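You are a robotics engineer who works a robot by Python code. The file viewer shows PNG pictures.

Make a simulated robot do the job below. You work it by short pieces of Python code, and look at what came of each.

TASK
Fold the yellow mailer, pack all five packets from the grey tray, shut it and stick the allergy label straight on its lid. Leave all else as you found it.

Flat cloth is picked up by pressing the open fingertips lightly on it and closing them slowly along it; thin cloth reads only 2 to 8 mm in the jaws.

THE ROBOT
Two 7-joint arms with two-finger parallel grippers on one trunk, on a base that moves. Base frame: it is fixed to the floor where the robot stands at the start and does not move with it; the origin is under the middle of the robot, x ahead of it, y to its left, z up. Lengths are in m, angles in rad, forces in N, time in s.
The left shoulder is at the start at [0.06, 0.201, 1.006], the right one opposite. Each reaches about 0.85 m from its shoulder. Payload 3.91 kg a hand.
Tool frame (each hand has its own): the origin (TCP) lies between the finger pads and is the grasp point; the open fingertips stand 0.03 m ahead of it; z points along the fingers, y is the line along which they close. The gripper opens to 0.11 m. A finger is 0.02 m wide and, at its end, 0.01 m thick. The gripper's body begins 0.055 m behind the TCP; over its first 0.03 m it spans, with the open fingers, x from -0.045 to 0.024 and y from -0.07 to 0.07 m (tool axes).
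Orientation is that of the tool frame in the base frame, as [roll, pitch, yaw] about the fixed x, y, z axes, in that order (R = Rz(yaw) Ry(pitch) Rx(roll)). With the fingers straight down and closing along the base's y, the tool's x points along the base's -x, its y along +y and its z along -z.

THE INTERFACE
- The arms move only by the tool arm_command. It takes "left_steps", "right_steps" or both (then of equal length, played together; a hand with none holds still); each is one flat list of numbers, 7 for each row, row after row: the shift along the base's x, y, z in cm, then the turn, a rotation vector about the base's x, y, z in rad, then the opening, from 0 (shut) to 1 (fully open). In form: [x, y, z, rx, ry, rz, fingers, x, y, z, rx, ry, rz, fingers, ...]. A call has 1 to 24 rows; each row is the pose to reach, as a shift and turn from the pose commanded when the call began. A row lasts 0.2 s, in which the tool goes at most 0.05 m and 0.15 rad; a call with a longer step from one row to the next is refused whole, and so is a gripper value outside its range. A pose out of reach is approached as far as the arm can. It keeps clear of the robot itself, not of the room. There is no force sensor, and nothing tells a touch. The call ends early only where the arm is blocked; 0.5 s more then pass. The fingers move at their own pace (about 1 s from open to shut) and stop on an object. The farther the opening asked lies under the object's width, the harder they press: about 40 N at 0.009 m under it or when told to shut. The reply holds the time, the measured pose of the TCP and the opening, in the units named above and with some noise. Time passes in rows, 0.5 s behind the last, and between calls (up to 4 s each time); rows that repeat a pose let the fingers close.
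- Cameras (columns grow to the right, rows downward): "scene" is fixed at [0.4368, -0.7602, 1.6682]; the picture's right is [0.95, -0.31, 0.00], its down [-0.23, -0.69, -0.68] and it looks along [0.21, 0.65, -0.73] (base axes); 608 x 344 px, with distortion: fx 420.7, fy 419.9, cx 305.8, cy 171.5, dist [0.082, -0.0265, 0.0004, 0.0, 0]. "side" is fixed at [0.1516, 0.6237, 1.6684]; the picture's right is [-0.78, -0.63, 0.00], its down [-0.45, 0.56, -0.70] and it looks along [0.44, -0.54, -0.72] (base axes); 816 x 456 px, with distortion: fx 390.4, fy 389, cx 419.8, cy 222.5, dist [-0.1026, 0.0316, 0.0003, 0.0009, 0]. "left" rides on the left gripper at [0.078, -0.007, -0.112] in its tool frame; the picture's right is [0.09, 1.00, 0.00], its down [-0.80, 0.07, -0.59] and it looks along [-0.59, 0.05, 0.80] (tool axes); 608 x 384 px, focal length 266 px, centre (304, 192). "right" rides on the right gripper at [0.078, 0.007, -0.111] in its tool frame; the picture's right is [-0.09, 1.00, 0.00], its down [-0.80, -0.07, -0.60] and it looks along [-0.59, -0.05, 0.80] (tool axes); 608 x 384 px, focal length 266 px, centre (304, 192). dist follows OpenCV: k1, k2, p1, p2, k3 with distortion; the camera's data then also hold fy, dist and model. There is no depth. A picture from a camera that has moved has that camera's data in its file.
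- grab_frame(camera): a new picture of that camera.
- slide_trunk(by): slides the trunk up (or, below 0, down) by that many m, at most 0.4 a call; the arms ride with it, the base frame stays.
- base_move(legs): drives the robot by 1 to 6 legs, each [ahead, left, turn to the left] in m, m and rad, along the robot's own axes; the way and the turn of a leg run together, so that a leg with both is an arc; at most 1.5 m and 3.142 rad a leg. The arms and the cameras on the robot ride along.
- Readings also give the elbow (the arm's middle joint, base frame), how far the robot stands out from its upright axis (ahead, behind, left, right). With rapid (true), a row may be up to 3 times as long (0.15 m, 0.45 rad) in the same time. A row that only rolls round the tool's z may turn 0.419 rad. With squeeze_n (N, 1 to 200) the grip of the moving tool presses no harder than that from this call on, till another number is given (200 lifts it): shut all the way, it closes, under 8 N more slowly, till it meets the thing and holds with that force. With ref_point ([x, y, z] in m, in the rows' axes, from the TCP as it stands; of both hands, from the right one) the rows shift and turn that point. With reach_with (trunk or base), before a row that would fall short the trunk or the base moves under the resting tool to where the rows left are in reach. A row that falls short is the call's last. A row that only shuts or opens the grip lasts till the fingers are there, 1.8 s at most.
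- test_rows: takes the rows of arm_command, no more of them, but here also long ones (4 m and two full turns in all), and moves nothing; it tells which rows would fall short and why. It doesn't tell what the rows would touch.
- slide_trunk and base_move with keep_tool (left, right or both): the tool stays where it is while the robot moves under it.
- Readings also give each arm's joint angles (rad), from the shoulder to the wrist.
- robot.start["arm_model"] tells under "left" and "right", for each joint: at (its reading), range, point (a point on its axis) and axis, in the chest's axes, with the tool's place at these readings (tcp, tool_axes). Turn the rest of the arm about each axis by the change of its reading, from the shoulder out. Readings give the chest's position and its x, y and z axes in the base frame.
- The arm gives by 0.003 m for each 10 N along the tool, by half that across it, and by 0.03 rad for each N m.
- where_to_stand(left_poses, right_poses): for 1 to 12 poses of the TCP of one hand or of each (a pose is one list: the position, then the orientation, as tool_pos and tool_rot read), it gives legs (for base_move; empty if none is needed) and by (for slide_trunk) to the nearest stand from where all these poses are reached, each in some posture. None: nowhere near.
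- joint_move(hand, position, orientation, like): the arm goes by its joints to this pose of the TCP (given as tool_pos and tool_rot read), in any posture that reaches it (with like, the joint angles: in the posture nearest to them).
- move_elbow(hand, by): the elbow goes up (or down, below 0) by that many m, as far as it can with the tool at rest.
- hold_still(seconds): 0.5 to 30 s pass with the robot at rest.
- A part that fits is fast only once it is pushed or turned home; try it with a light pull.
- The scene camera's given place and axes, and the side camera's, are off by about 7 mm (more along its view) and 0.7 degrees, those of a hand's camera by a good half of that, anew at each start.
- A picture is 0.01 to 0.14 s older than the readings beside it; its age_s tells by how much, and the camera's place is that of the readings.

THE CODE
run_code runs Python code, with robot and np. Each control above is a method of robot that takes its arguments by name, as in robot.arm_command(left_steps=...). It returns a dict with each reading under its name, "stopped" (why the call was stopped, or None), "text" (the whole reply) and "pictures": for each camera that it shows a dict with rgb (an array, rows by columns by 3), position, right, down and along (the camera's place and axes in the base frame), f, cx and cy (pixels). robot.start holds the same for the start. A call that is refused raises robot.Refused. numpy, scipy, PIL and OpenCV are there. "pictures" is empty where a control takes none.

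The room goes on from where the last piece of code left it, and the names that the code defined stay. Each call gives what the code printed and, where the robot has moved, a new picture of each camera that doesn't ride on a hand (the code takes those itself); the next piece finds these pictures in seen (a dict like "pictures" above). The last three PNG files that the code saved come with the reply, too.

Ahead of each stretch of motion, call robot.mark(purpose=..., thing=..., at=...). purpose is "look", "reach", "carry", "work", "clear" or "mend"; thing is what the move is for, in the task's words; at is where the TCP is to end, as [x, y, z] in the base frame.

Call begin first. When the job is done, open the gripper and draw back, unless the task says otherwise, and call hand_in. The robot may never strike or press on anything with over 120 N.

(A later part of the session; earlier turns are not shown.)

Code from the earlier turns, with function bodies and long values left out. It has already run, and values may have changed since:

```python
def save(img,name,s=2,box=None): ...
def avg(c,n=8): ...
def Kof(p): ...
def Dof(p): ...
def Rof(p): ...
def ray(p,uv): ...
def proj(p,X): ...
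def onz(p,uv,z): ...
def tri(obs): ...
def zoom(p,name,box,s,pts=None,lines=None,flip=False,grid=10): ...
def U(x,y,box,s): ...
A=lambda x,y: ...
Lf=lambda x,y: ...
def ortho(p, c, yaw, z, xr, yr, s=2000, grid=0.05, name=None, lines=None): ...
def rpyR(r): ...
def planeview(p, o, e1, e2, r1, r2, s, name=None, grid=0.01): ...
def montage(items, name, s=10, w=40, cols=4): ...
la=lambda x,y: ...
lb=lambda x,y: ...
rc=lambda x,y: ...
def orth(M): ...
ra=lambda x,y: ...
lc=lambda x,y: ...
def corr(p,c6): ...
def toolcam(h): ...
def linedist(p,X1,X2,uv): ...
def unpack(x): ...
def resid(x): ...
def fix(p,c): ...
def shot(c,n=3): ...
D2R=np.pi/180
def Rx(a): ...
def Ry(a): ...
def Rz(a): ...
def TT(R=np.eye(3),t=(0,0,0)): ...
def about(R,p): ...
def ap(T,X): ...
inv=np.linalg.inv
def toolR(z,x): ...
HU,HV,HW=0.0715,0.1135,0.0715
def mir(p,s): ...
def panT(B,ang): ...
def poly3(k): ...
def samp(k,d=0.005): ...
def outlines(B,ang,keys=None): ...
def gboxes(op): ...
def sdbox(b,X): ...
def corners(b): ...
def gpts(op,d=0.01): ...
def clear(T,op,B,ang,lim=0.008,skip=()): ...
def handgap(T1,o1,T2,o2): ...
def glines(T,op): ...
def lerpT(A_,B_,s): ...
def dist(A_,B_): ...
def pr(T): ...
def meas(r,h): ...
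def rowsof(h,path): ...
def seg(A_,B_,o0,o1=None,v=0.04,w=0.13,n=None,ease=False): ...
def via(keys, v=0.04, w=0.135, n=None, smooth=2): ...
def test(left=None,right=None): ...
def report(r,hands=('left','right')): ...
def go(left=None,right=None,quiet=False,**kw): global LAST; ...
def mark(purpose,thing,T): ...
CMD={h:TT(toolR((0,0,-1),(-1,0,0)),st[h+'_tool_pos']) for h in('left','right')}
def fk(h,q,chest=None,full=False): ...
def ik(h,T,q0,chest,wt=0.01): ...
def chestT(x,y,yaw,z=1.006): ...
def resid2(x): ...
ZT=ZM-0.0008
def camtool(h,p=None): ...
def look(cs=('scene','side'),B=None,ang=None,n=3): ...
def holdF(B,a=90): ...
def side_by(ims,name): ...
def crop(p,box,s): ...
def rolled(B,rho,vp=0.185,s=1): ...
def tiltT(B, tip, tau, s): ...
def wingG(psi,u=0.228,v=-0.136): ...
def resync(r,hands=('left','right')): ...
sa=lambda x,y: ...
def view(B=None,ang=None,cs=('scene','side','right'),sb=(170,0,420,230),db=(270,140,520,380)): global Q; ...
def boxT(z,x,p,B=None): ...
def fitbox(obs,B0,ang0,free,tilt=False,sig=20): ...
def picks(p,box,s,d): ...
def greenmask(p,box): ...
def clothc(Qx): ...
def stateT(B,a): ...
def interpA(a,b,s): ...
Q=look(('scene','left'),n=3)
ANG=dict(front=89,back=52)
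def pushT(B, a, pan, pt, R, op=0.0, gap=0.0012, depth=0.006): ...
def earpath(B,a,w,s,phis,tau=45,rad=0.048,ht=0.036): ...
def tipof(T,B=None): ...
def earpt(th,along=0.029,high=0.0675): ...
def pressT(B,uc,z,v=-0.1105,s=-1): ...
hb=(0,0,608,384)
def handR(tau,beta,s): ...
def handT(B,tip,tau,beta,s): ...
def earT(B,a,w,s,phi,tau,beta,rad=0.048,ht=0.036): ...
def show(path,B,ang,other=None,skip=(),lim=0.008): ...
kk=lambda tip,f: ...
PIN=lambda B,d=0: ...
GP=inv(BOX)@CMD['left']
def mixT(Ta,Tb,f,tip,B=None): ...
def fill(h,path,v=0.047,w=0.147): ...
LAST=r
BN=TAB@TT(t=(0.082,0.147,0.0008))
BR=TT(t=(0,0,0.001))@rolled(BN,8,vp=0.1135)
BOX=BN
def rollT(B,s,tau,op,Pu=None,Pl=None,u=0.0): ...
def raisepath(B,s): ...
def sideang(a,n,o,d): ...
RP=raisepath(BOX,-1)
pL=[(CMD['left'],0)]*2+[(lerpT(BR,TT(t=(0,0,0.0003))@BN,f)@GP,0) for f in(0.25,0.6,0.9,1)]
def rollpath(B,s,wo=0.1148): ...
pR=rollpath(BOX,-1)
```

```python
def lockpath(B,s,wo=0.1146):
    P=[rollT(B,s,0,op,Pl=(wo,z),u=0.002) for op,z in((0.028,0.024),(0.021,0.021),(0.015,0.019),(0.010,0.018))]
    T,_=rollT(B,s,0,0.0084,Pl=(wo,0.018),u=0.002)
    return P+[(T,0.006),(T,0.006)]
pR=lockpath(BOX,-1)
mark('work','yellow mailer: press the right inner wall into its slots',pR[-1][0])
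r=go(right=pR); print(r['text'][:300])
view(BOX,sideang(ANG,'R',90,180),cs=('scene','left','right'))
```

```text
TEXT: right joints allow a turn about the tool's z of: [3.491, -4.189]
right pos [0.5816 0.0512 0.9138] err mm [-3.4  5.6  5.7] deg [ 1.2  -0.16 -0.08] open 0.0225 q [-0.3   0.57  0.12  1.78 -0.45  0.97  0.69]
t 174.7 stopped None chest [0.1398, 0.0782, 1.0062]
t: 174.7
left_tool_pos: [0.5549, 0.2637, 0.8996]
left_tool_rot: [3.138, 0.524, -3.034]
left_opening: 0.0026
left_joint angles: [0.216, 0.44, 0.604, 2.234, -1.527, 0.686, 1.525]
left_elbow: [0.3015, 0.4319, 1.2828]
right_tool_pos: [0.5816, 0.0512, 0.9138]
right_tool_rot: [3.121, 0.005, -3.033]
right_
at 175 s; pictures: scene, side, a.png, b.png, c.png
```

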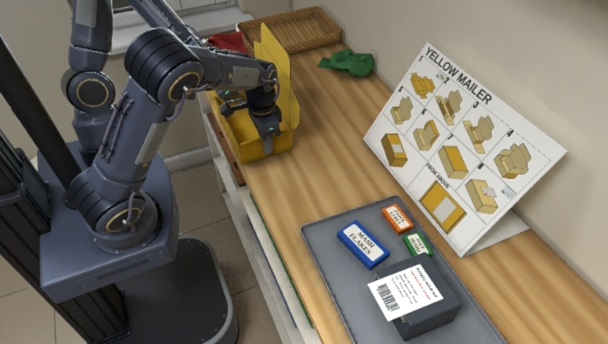

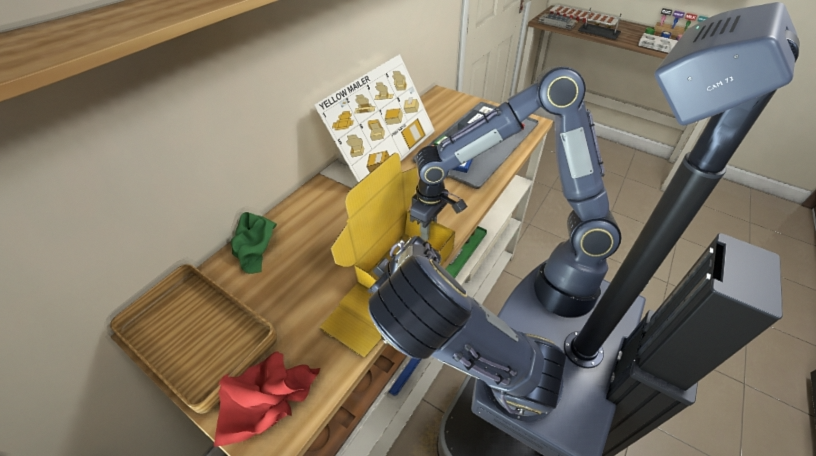

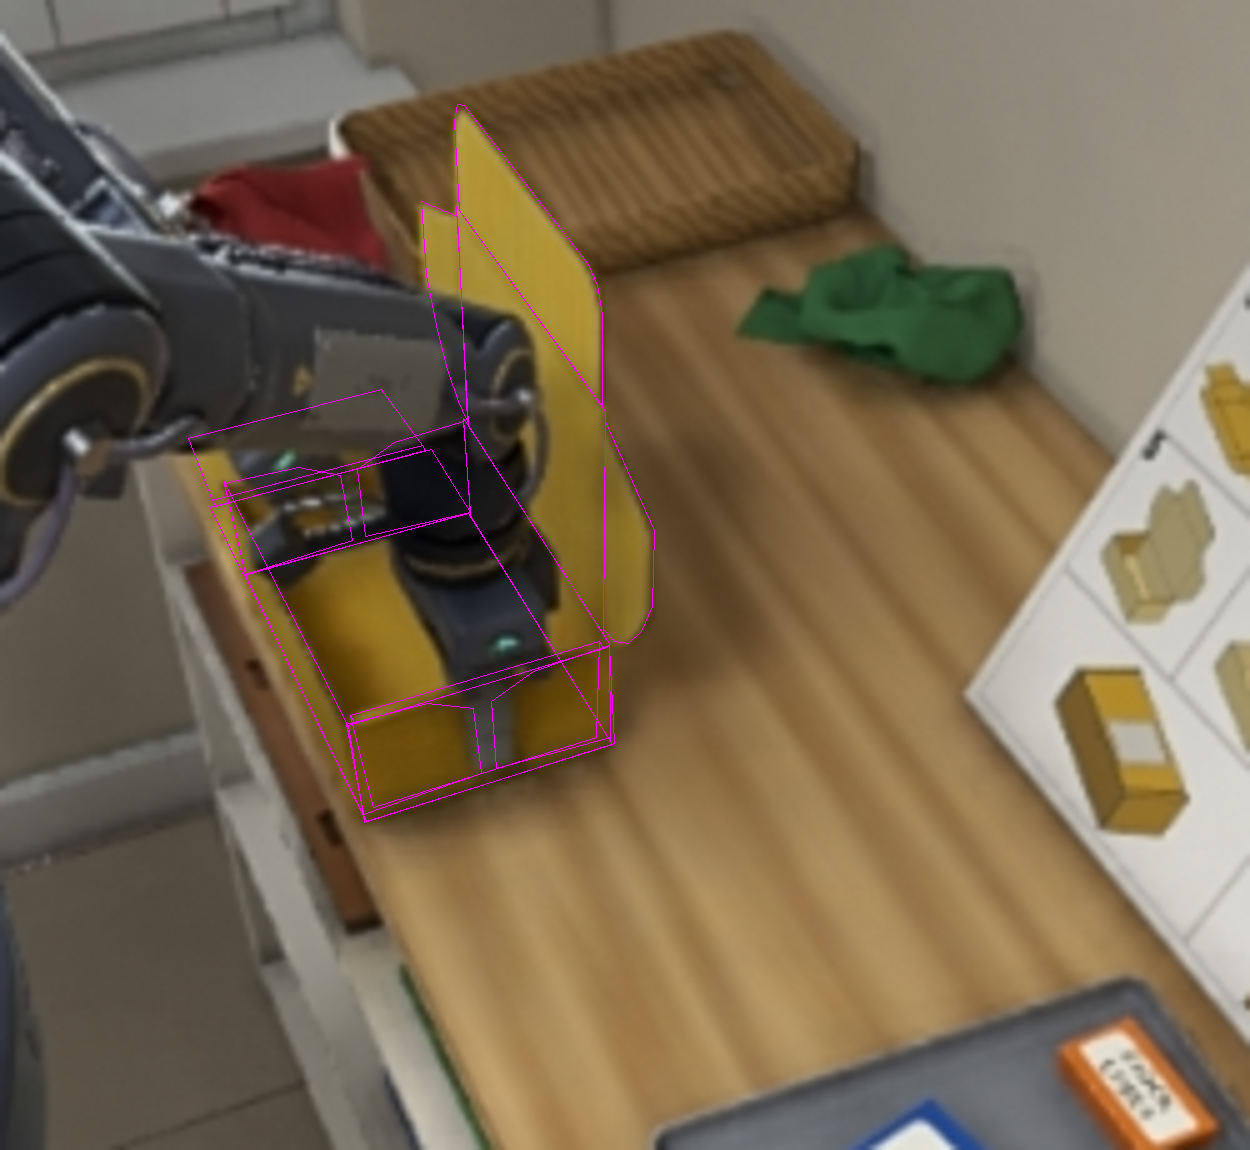

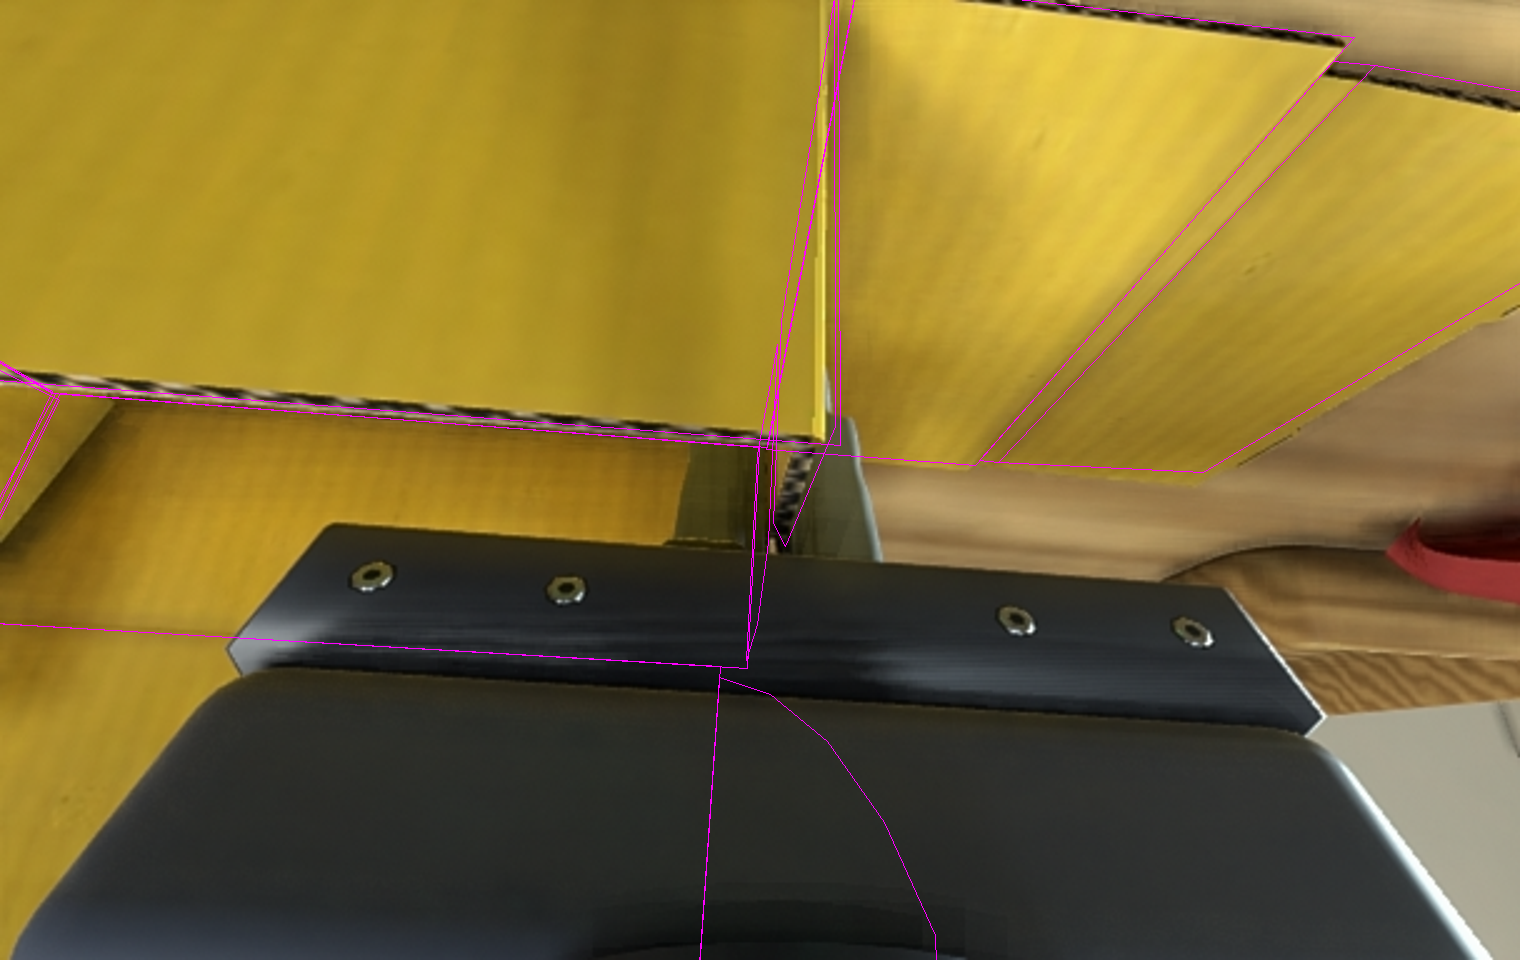

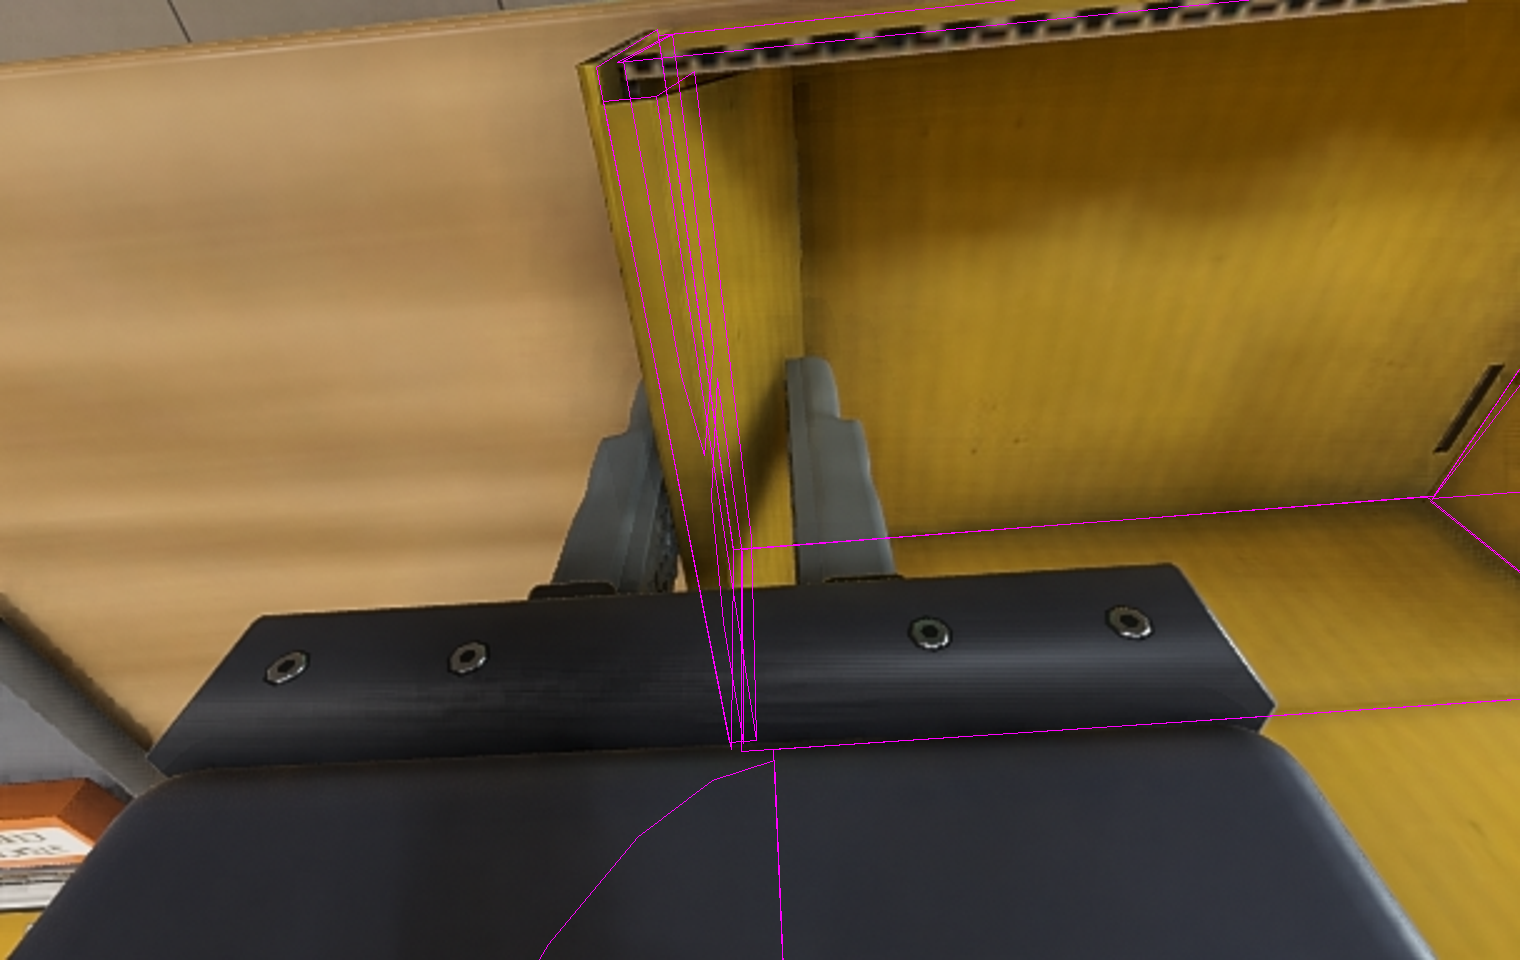

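```python
p=Q['right']; zoom(p,'a.png',(200,0,380,160),7)
zoom(Q['left'],'b.png',(0,120,120,240),8)
for nm,p,uv in(('front bottom corner',Q['right'],U(790,65,hb,2.5)),('edge mid',Q['right'],U(805,340,hb,2.5)),('back bottom corner',Q['left'],U(113,403,hb,2.5))):
    print(nm,ap(inv(BOX),onz(p,uv,ZT+0.0008+0.003)).round(4))
for nm,uv in(('outer top',(580,67)),('spine out',(603,103)),('spine in',(657,98)),('ear crease',(622,72))):
    print(nm,ap(inv(BOX),onz(Q['right'],U(*uv,hb,2.5),ZT+0.0008+0.072)).round(4))
print(tipof(meas(LAST,'right')),tipof(CMD['right']))
```

```text
front bottom corner [-0.0645 -0.0873  0.003 ]
edge mid [-0.0032 -0.0868  0.003 ]
back bottom corner [ 0.0691 -0.0921  0.003 ]
outer top [-0.0727 -0.1153  0.072 ]
spine out [-0.0689 -0.1134  0.072 ]
spine in [-0.0689 -0.1069  0.072 ]
ear crease [-0.0718 -0.1105  0.072 ]
[-0.0006 -0.1038  0.0237] [ 0.002  -0.1104  0.018 ]
at 175 s; pictures: a.png, b.png
```

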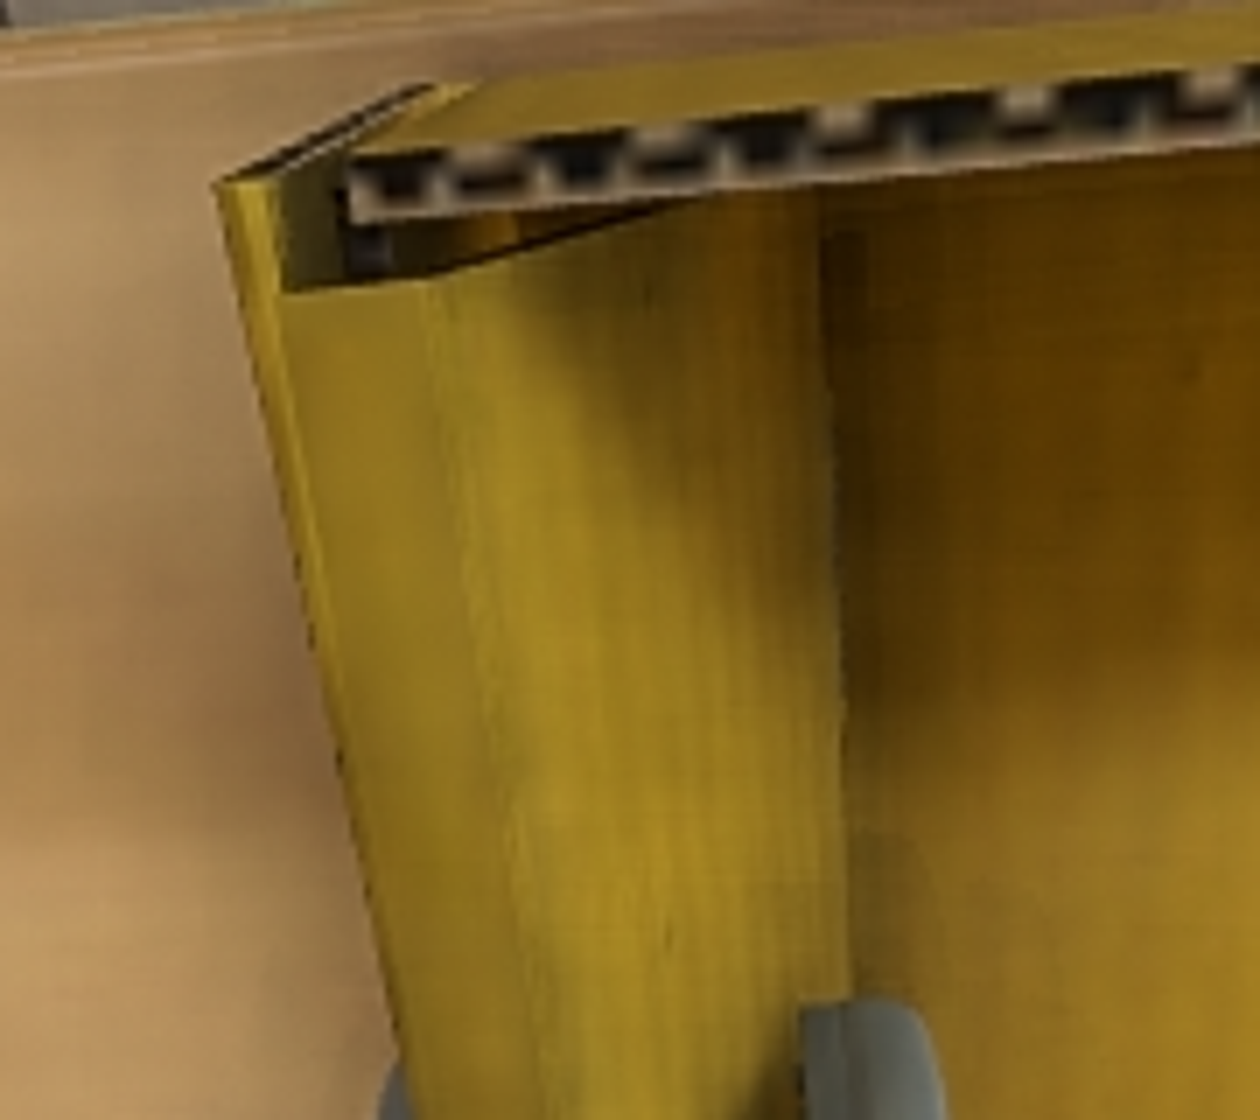

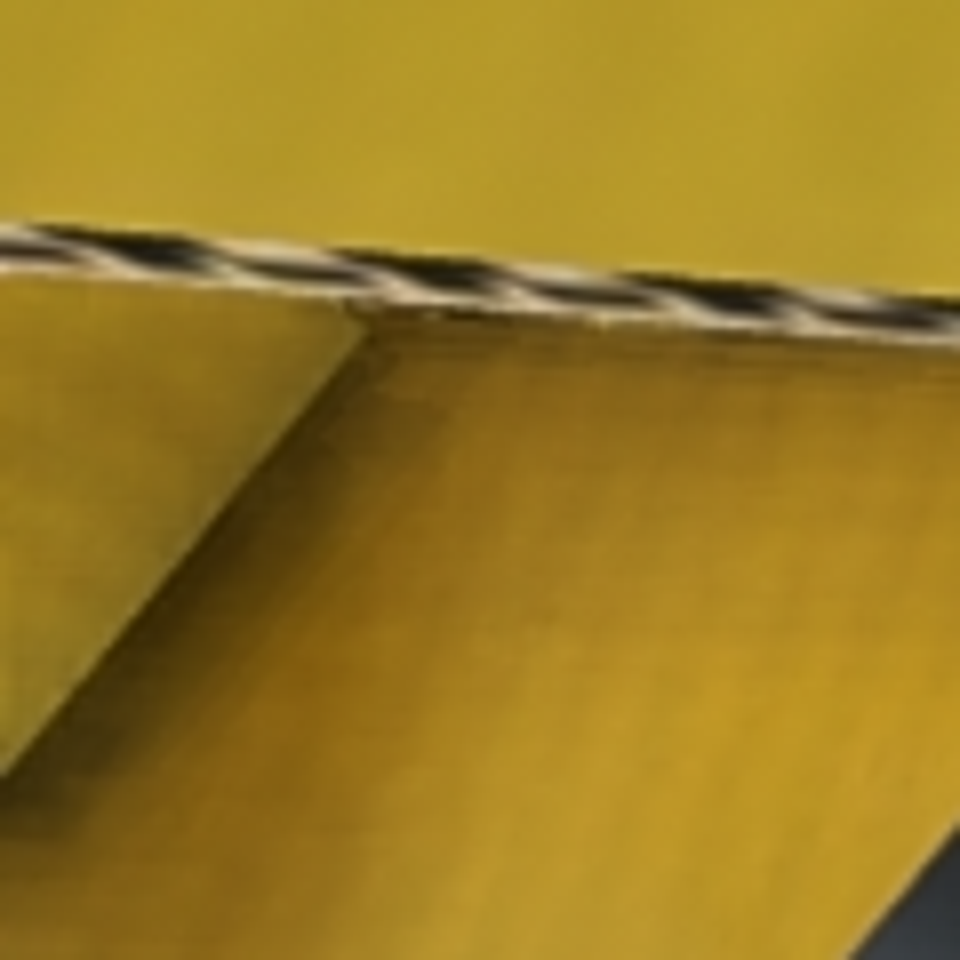

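```python
R0=CMD['right']
pR=[(TT(t=(0,0,dz))@R0,0.006) for dz in(0.003,0.006,0.0085)]
mark('work','yellow mailer: press the right inner wall out against the ears',pR[-1][0])
r=go(right=pR); report(r,('left',))
view(BOX,sideang(ANG,'R',90,180),cs=('scene','left','right'))
```

```text
TEXT: right joints allow a turn about the tool's z of: [3.491, -4.189]
right pos [0.583  0.0449 0.9179] err mm [-2.  -0.7  1.3] deg [-0.03 -0.   -0.08] open 0.0091 q [-0.28  0.57  0.14  1.78 -0.48  1.    0.7 ]
t 177.0 stopped None chest [0.1404, 0.0777, 1.006]
left pos [0.5549 0.264  0.9001] err mm [-1.4 -0.8 -0.3] deg [0.06 0.21 0.02] open 0.0026 q [ 0.22  0.44  0.61  2.23 -1.51  0.68  1.51]
t 177.0 stopped None chest [0.1404, 0.0777, 1.006]
at 177 s; pictures: scene, side, a.png, b.png, c.png
```

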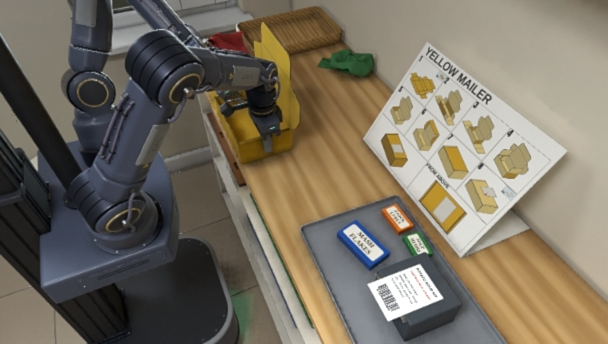

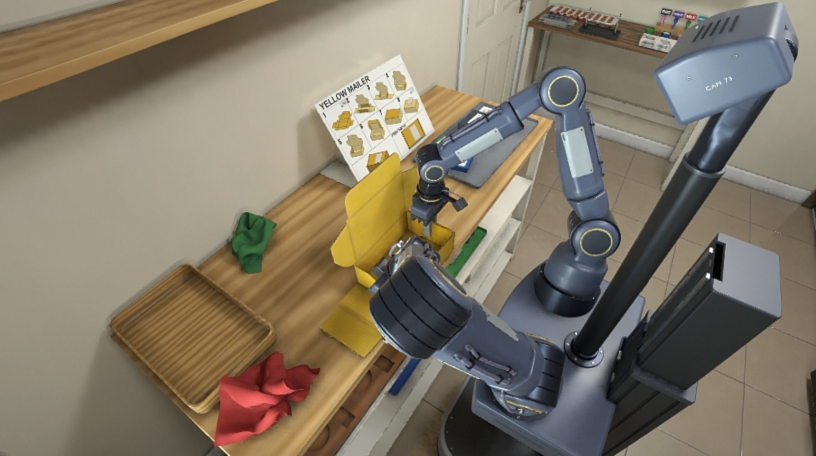

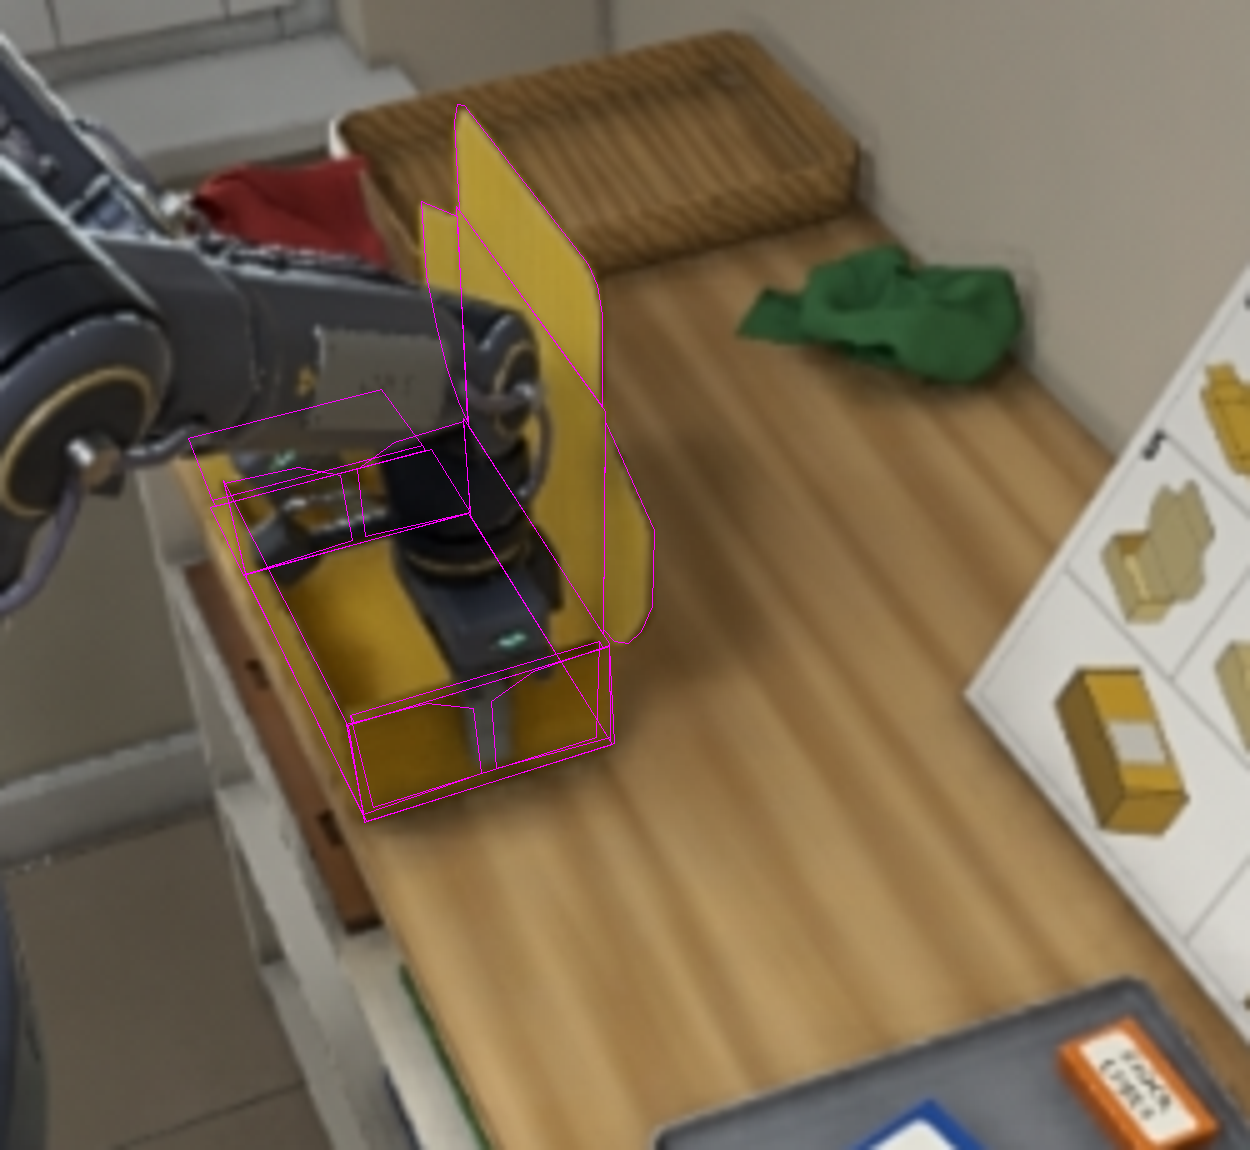

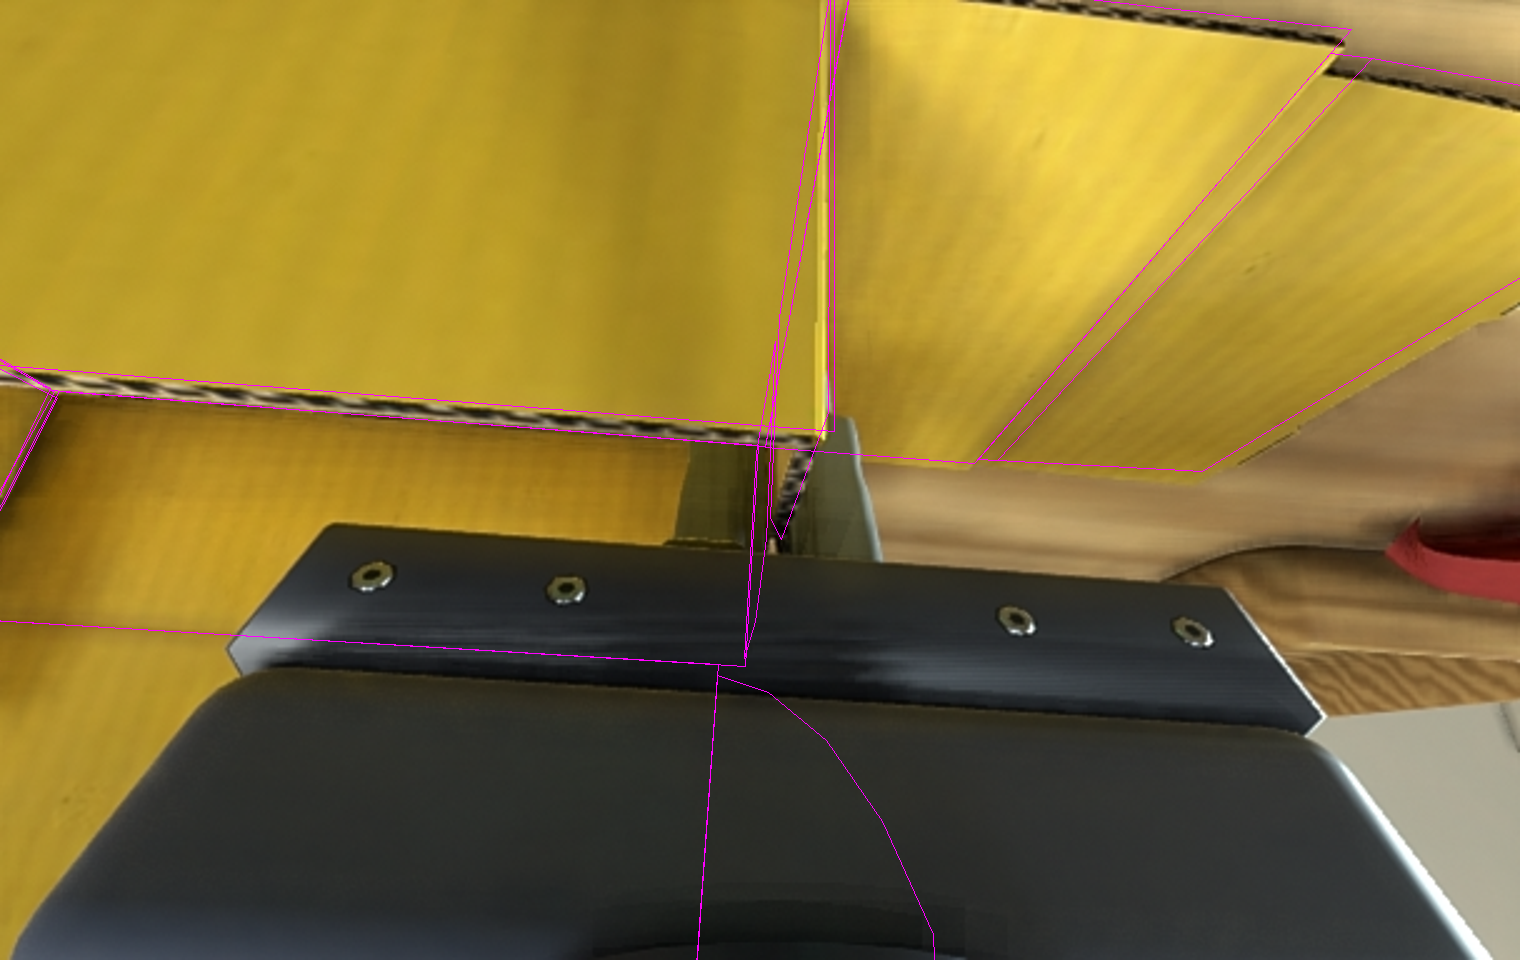

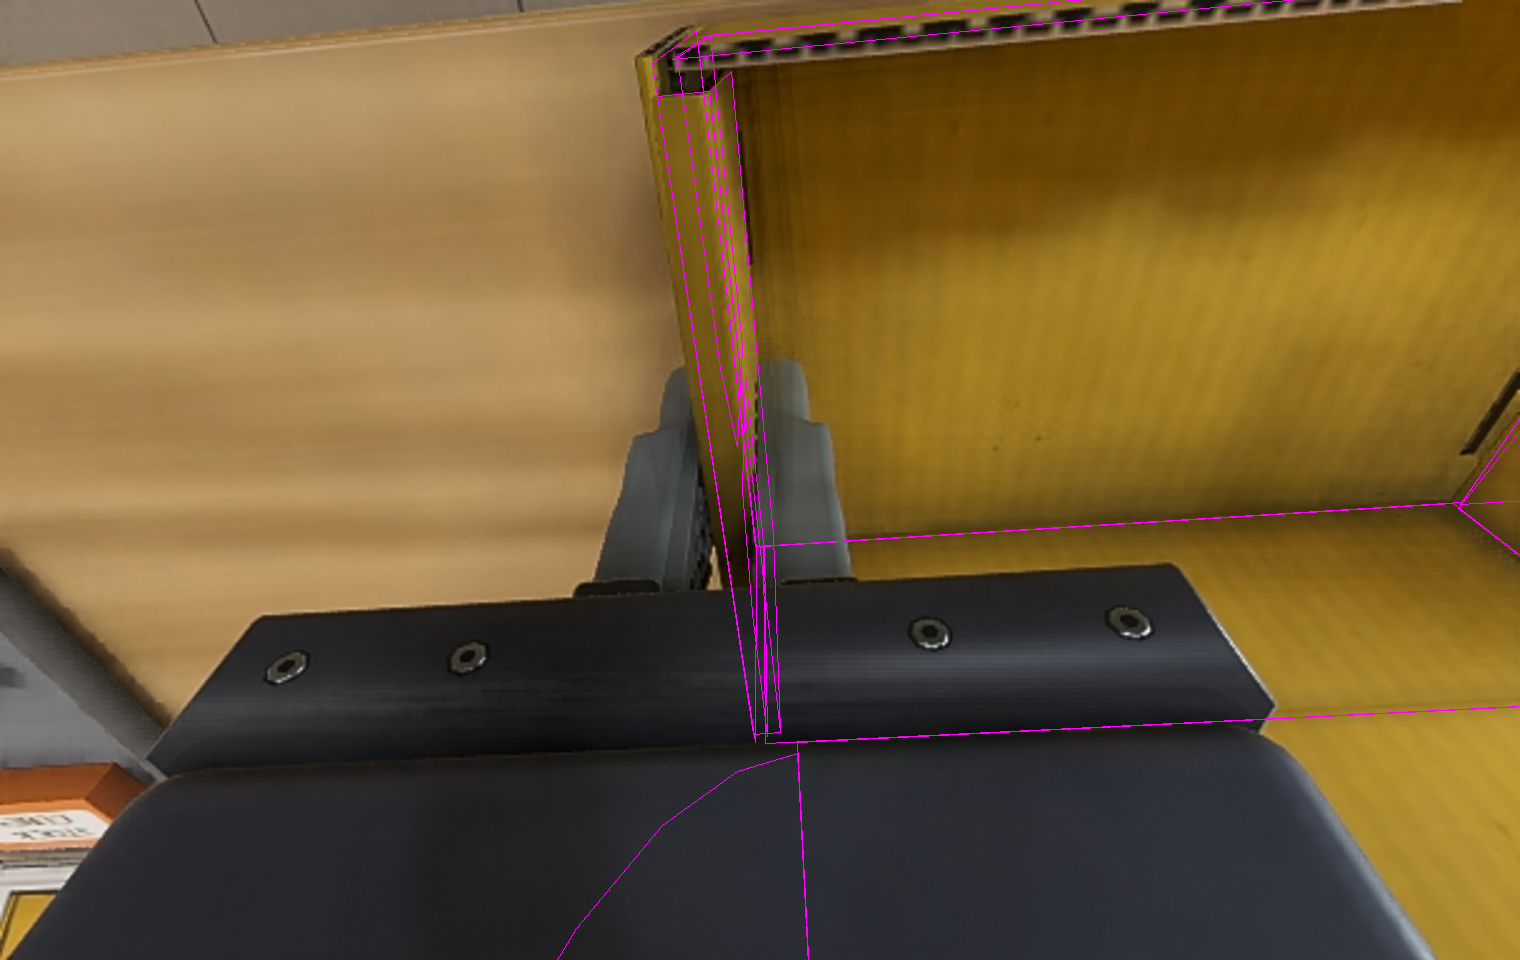

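```python
print(r['text']); print(r.keys())
p=shot('right',8); zoom(p,'a.png',(240,0,340,150),8)
zoom(Q['left'],'b.png',(0,120,80,240),8)
zoom(look(('side',))['side'],'c.png',(395,190,475,270),12)
```

```text
t: 177.0
left_tool_pos: [0.5549, 0.264, 0.9001]
left_tool_rot: [3.14, 0.52, -3.032]
left_opening: 0.0026
left_joint angles: [0.22, 0.435, 0.606, 2.232, -1.511, 0.682, 1.51]
left_elbow: [0.2989, 0.4347, 1.2838]
right_tool_pos: [0.583, 0.0449, 0.9179]
right_tool_rot: [-3.141, 0.0, -3.033]
right_opening: 0.0091
right_joint angles: [-0.283, 0.567, 0.14, 1.775, -0.475, 1.002, 0.705]
right_elbow: [0.3986, -0.1473, 1.2915]
right joints allow a turn about the tool's z of: [3.491, -4.189]
trunk travel left (down, up): [-0.45, 0.14]
robot x, y, heading: [0.1406, 0.0774, 0.109]
stands out: [0.492, 0.287, 0.411, 0.32]
chest position: [0.1404, 0.0777, 1.006]
chest axes: [[0.9939, 0.11, -0.0018], [-0.11, 0.9939, -0.0002], [0.0018, 0.0004, 1.0]]
dict_keys(['stopped', 'text', 't', 'left_tool_pos', 'left_tool_rot', 'left_opening', 'left_joint angles', 'left_elbow', 'right_tool_pos', 'right_tool_rot', 'right_opening', 'right_joint angles', 'right_elbow', "right joints allow a turn about the tool's z of", 'trunk travel left (down, up)', 'robot x, y, heading', 'stands out', 'chest position', 'chest axes', 'pictures'])
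at 177 s; pictures: a.png, b.png, c.png
```

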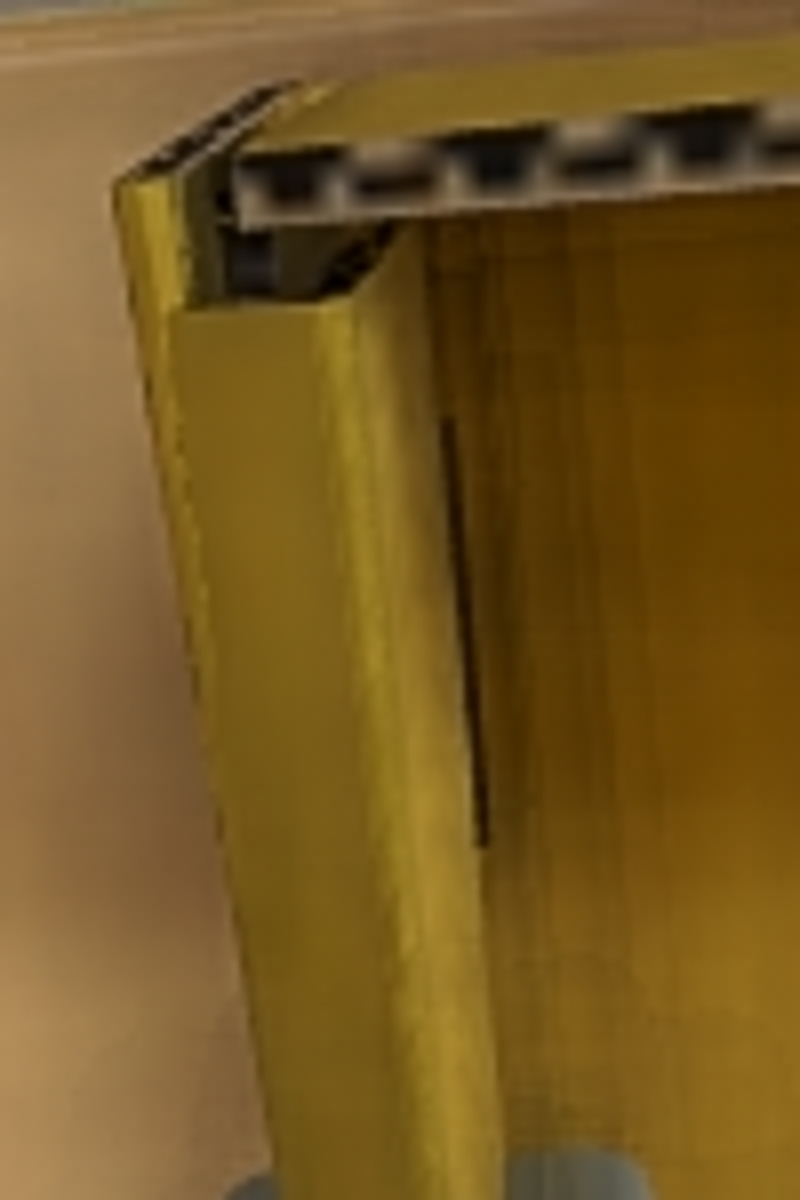

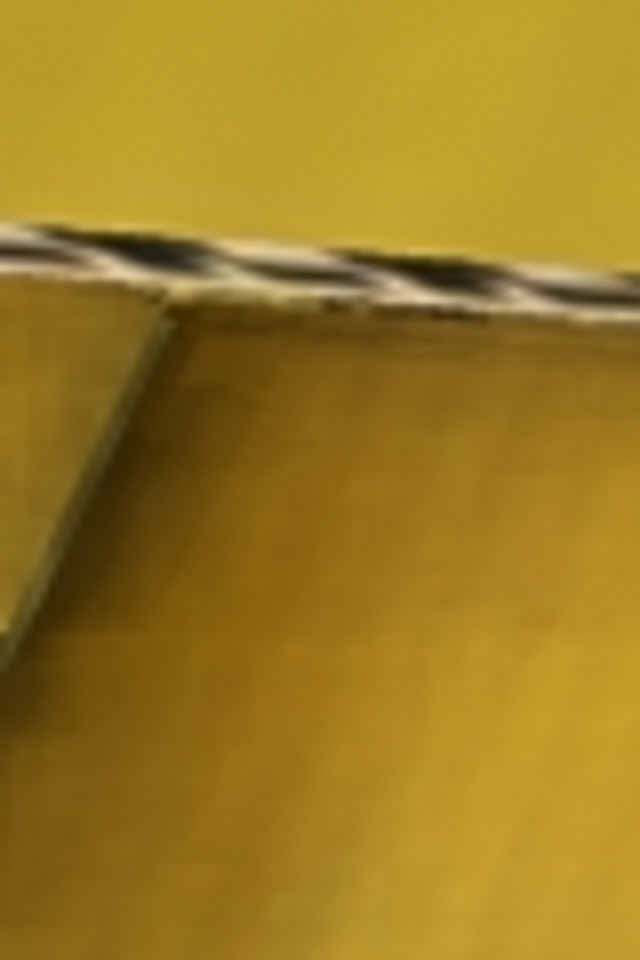

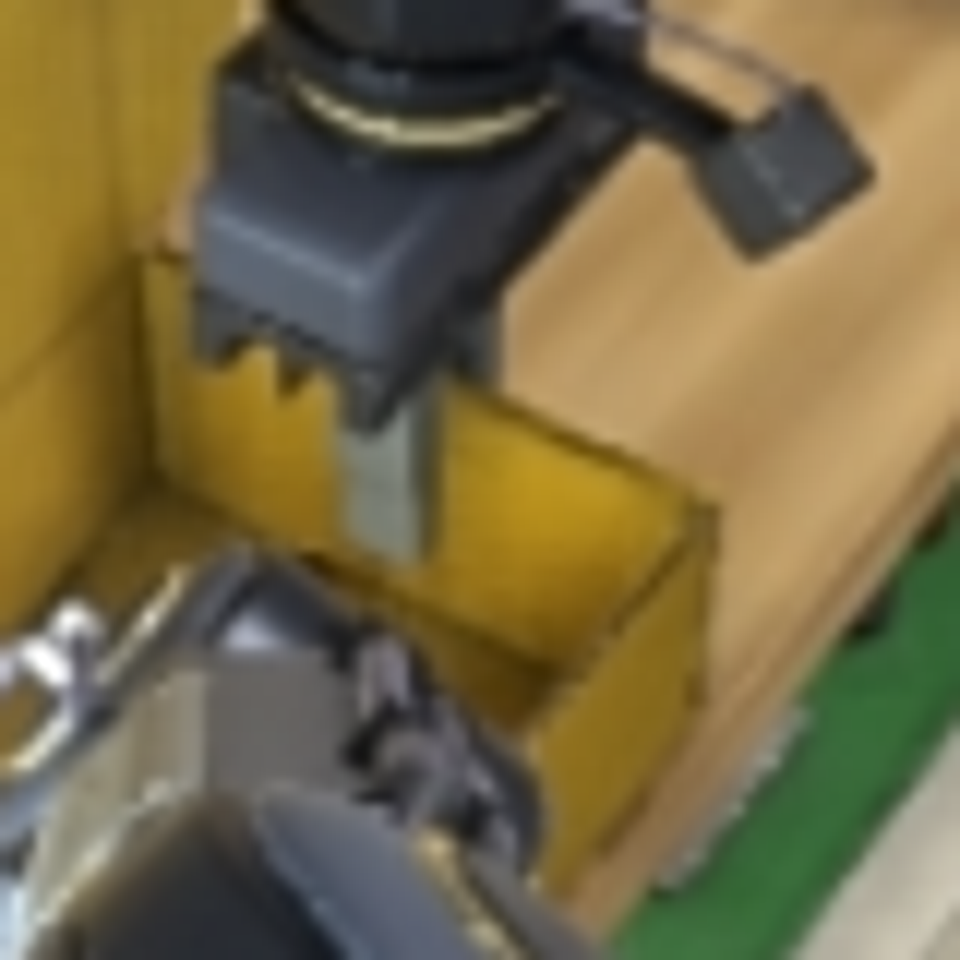

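```python
pb=p; R1=CMD['right']
pR=[(TT(t=(0,0,-dz))@R1,0.006) for dz in(0.004,0.008,0.011)]
mark('work','yellow mailer: press the right wall down so its tabs seat',pR[-1][0])
r=go(right=pR); report(r,('left',))
p=shot('right',8); zoom(pb,'a.png',(240,0,340,240),5); zoom(p,'b.png',(240,0,340,240),5)
zoom(look(('side',))['side'],'c.png',(395,190,475,270),12)
```

```text
TEXT: right joints allow a turn about the tool's z of: [3.491, -4.189]
right pos [0.5838 0.0441 0.9136] err mm [-1.2 -1.5  8. ] deg [ 0.1  -0.1  -0.08] open 0.0095 q [-0.28  0.57  0.14  1.78 -0.48  0.99  0.71]
t 177.9 stopped None chest [0.1404, 0.077, 1.0055]
left pos [0.5554 0.2647 0.901 ] err mm [-0.9 -0.1  0.6] deg [ 0.24 -0.05  0.05] open 0.0026 q [ 0.22  0.44  0.6   2.23 -1.52  0.68  1.52]
t 177.9 stopped None chest [0.1404, 0.077, 1.0055]
at 178 s; pictures: scene, side, a.png, b.png, c.png
```

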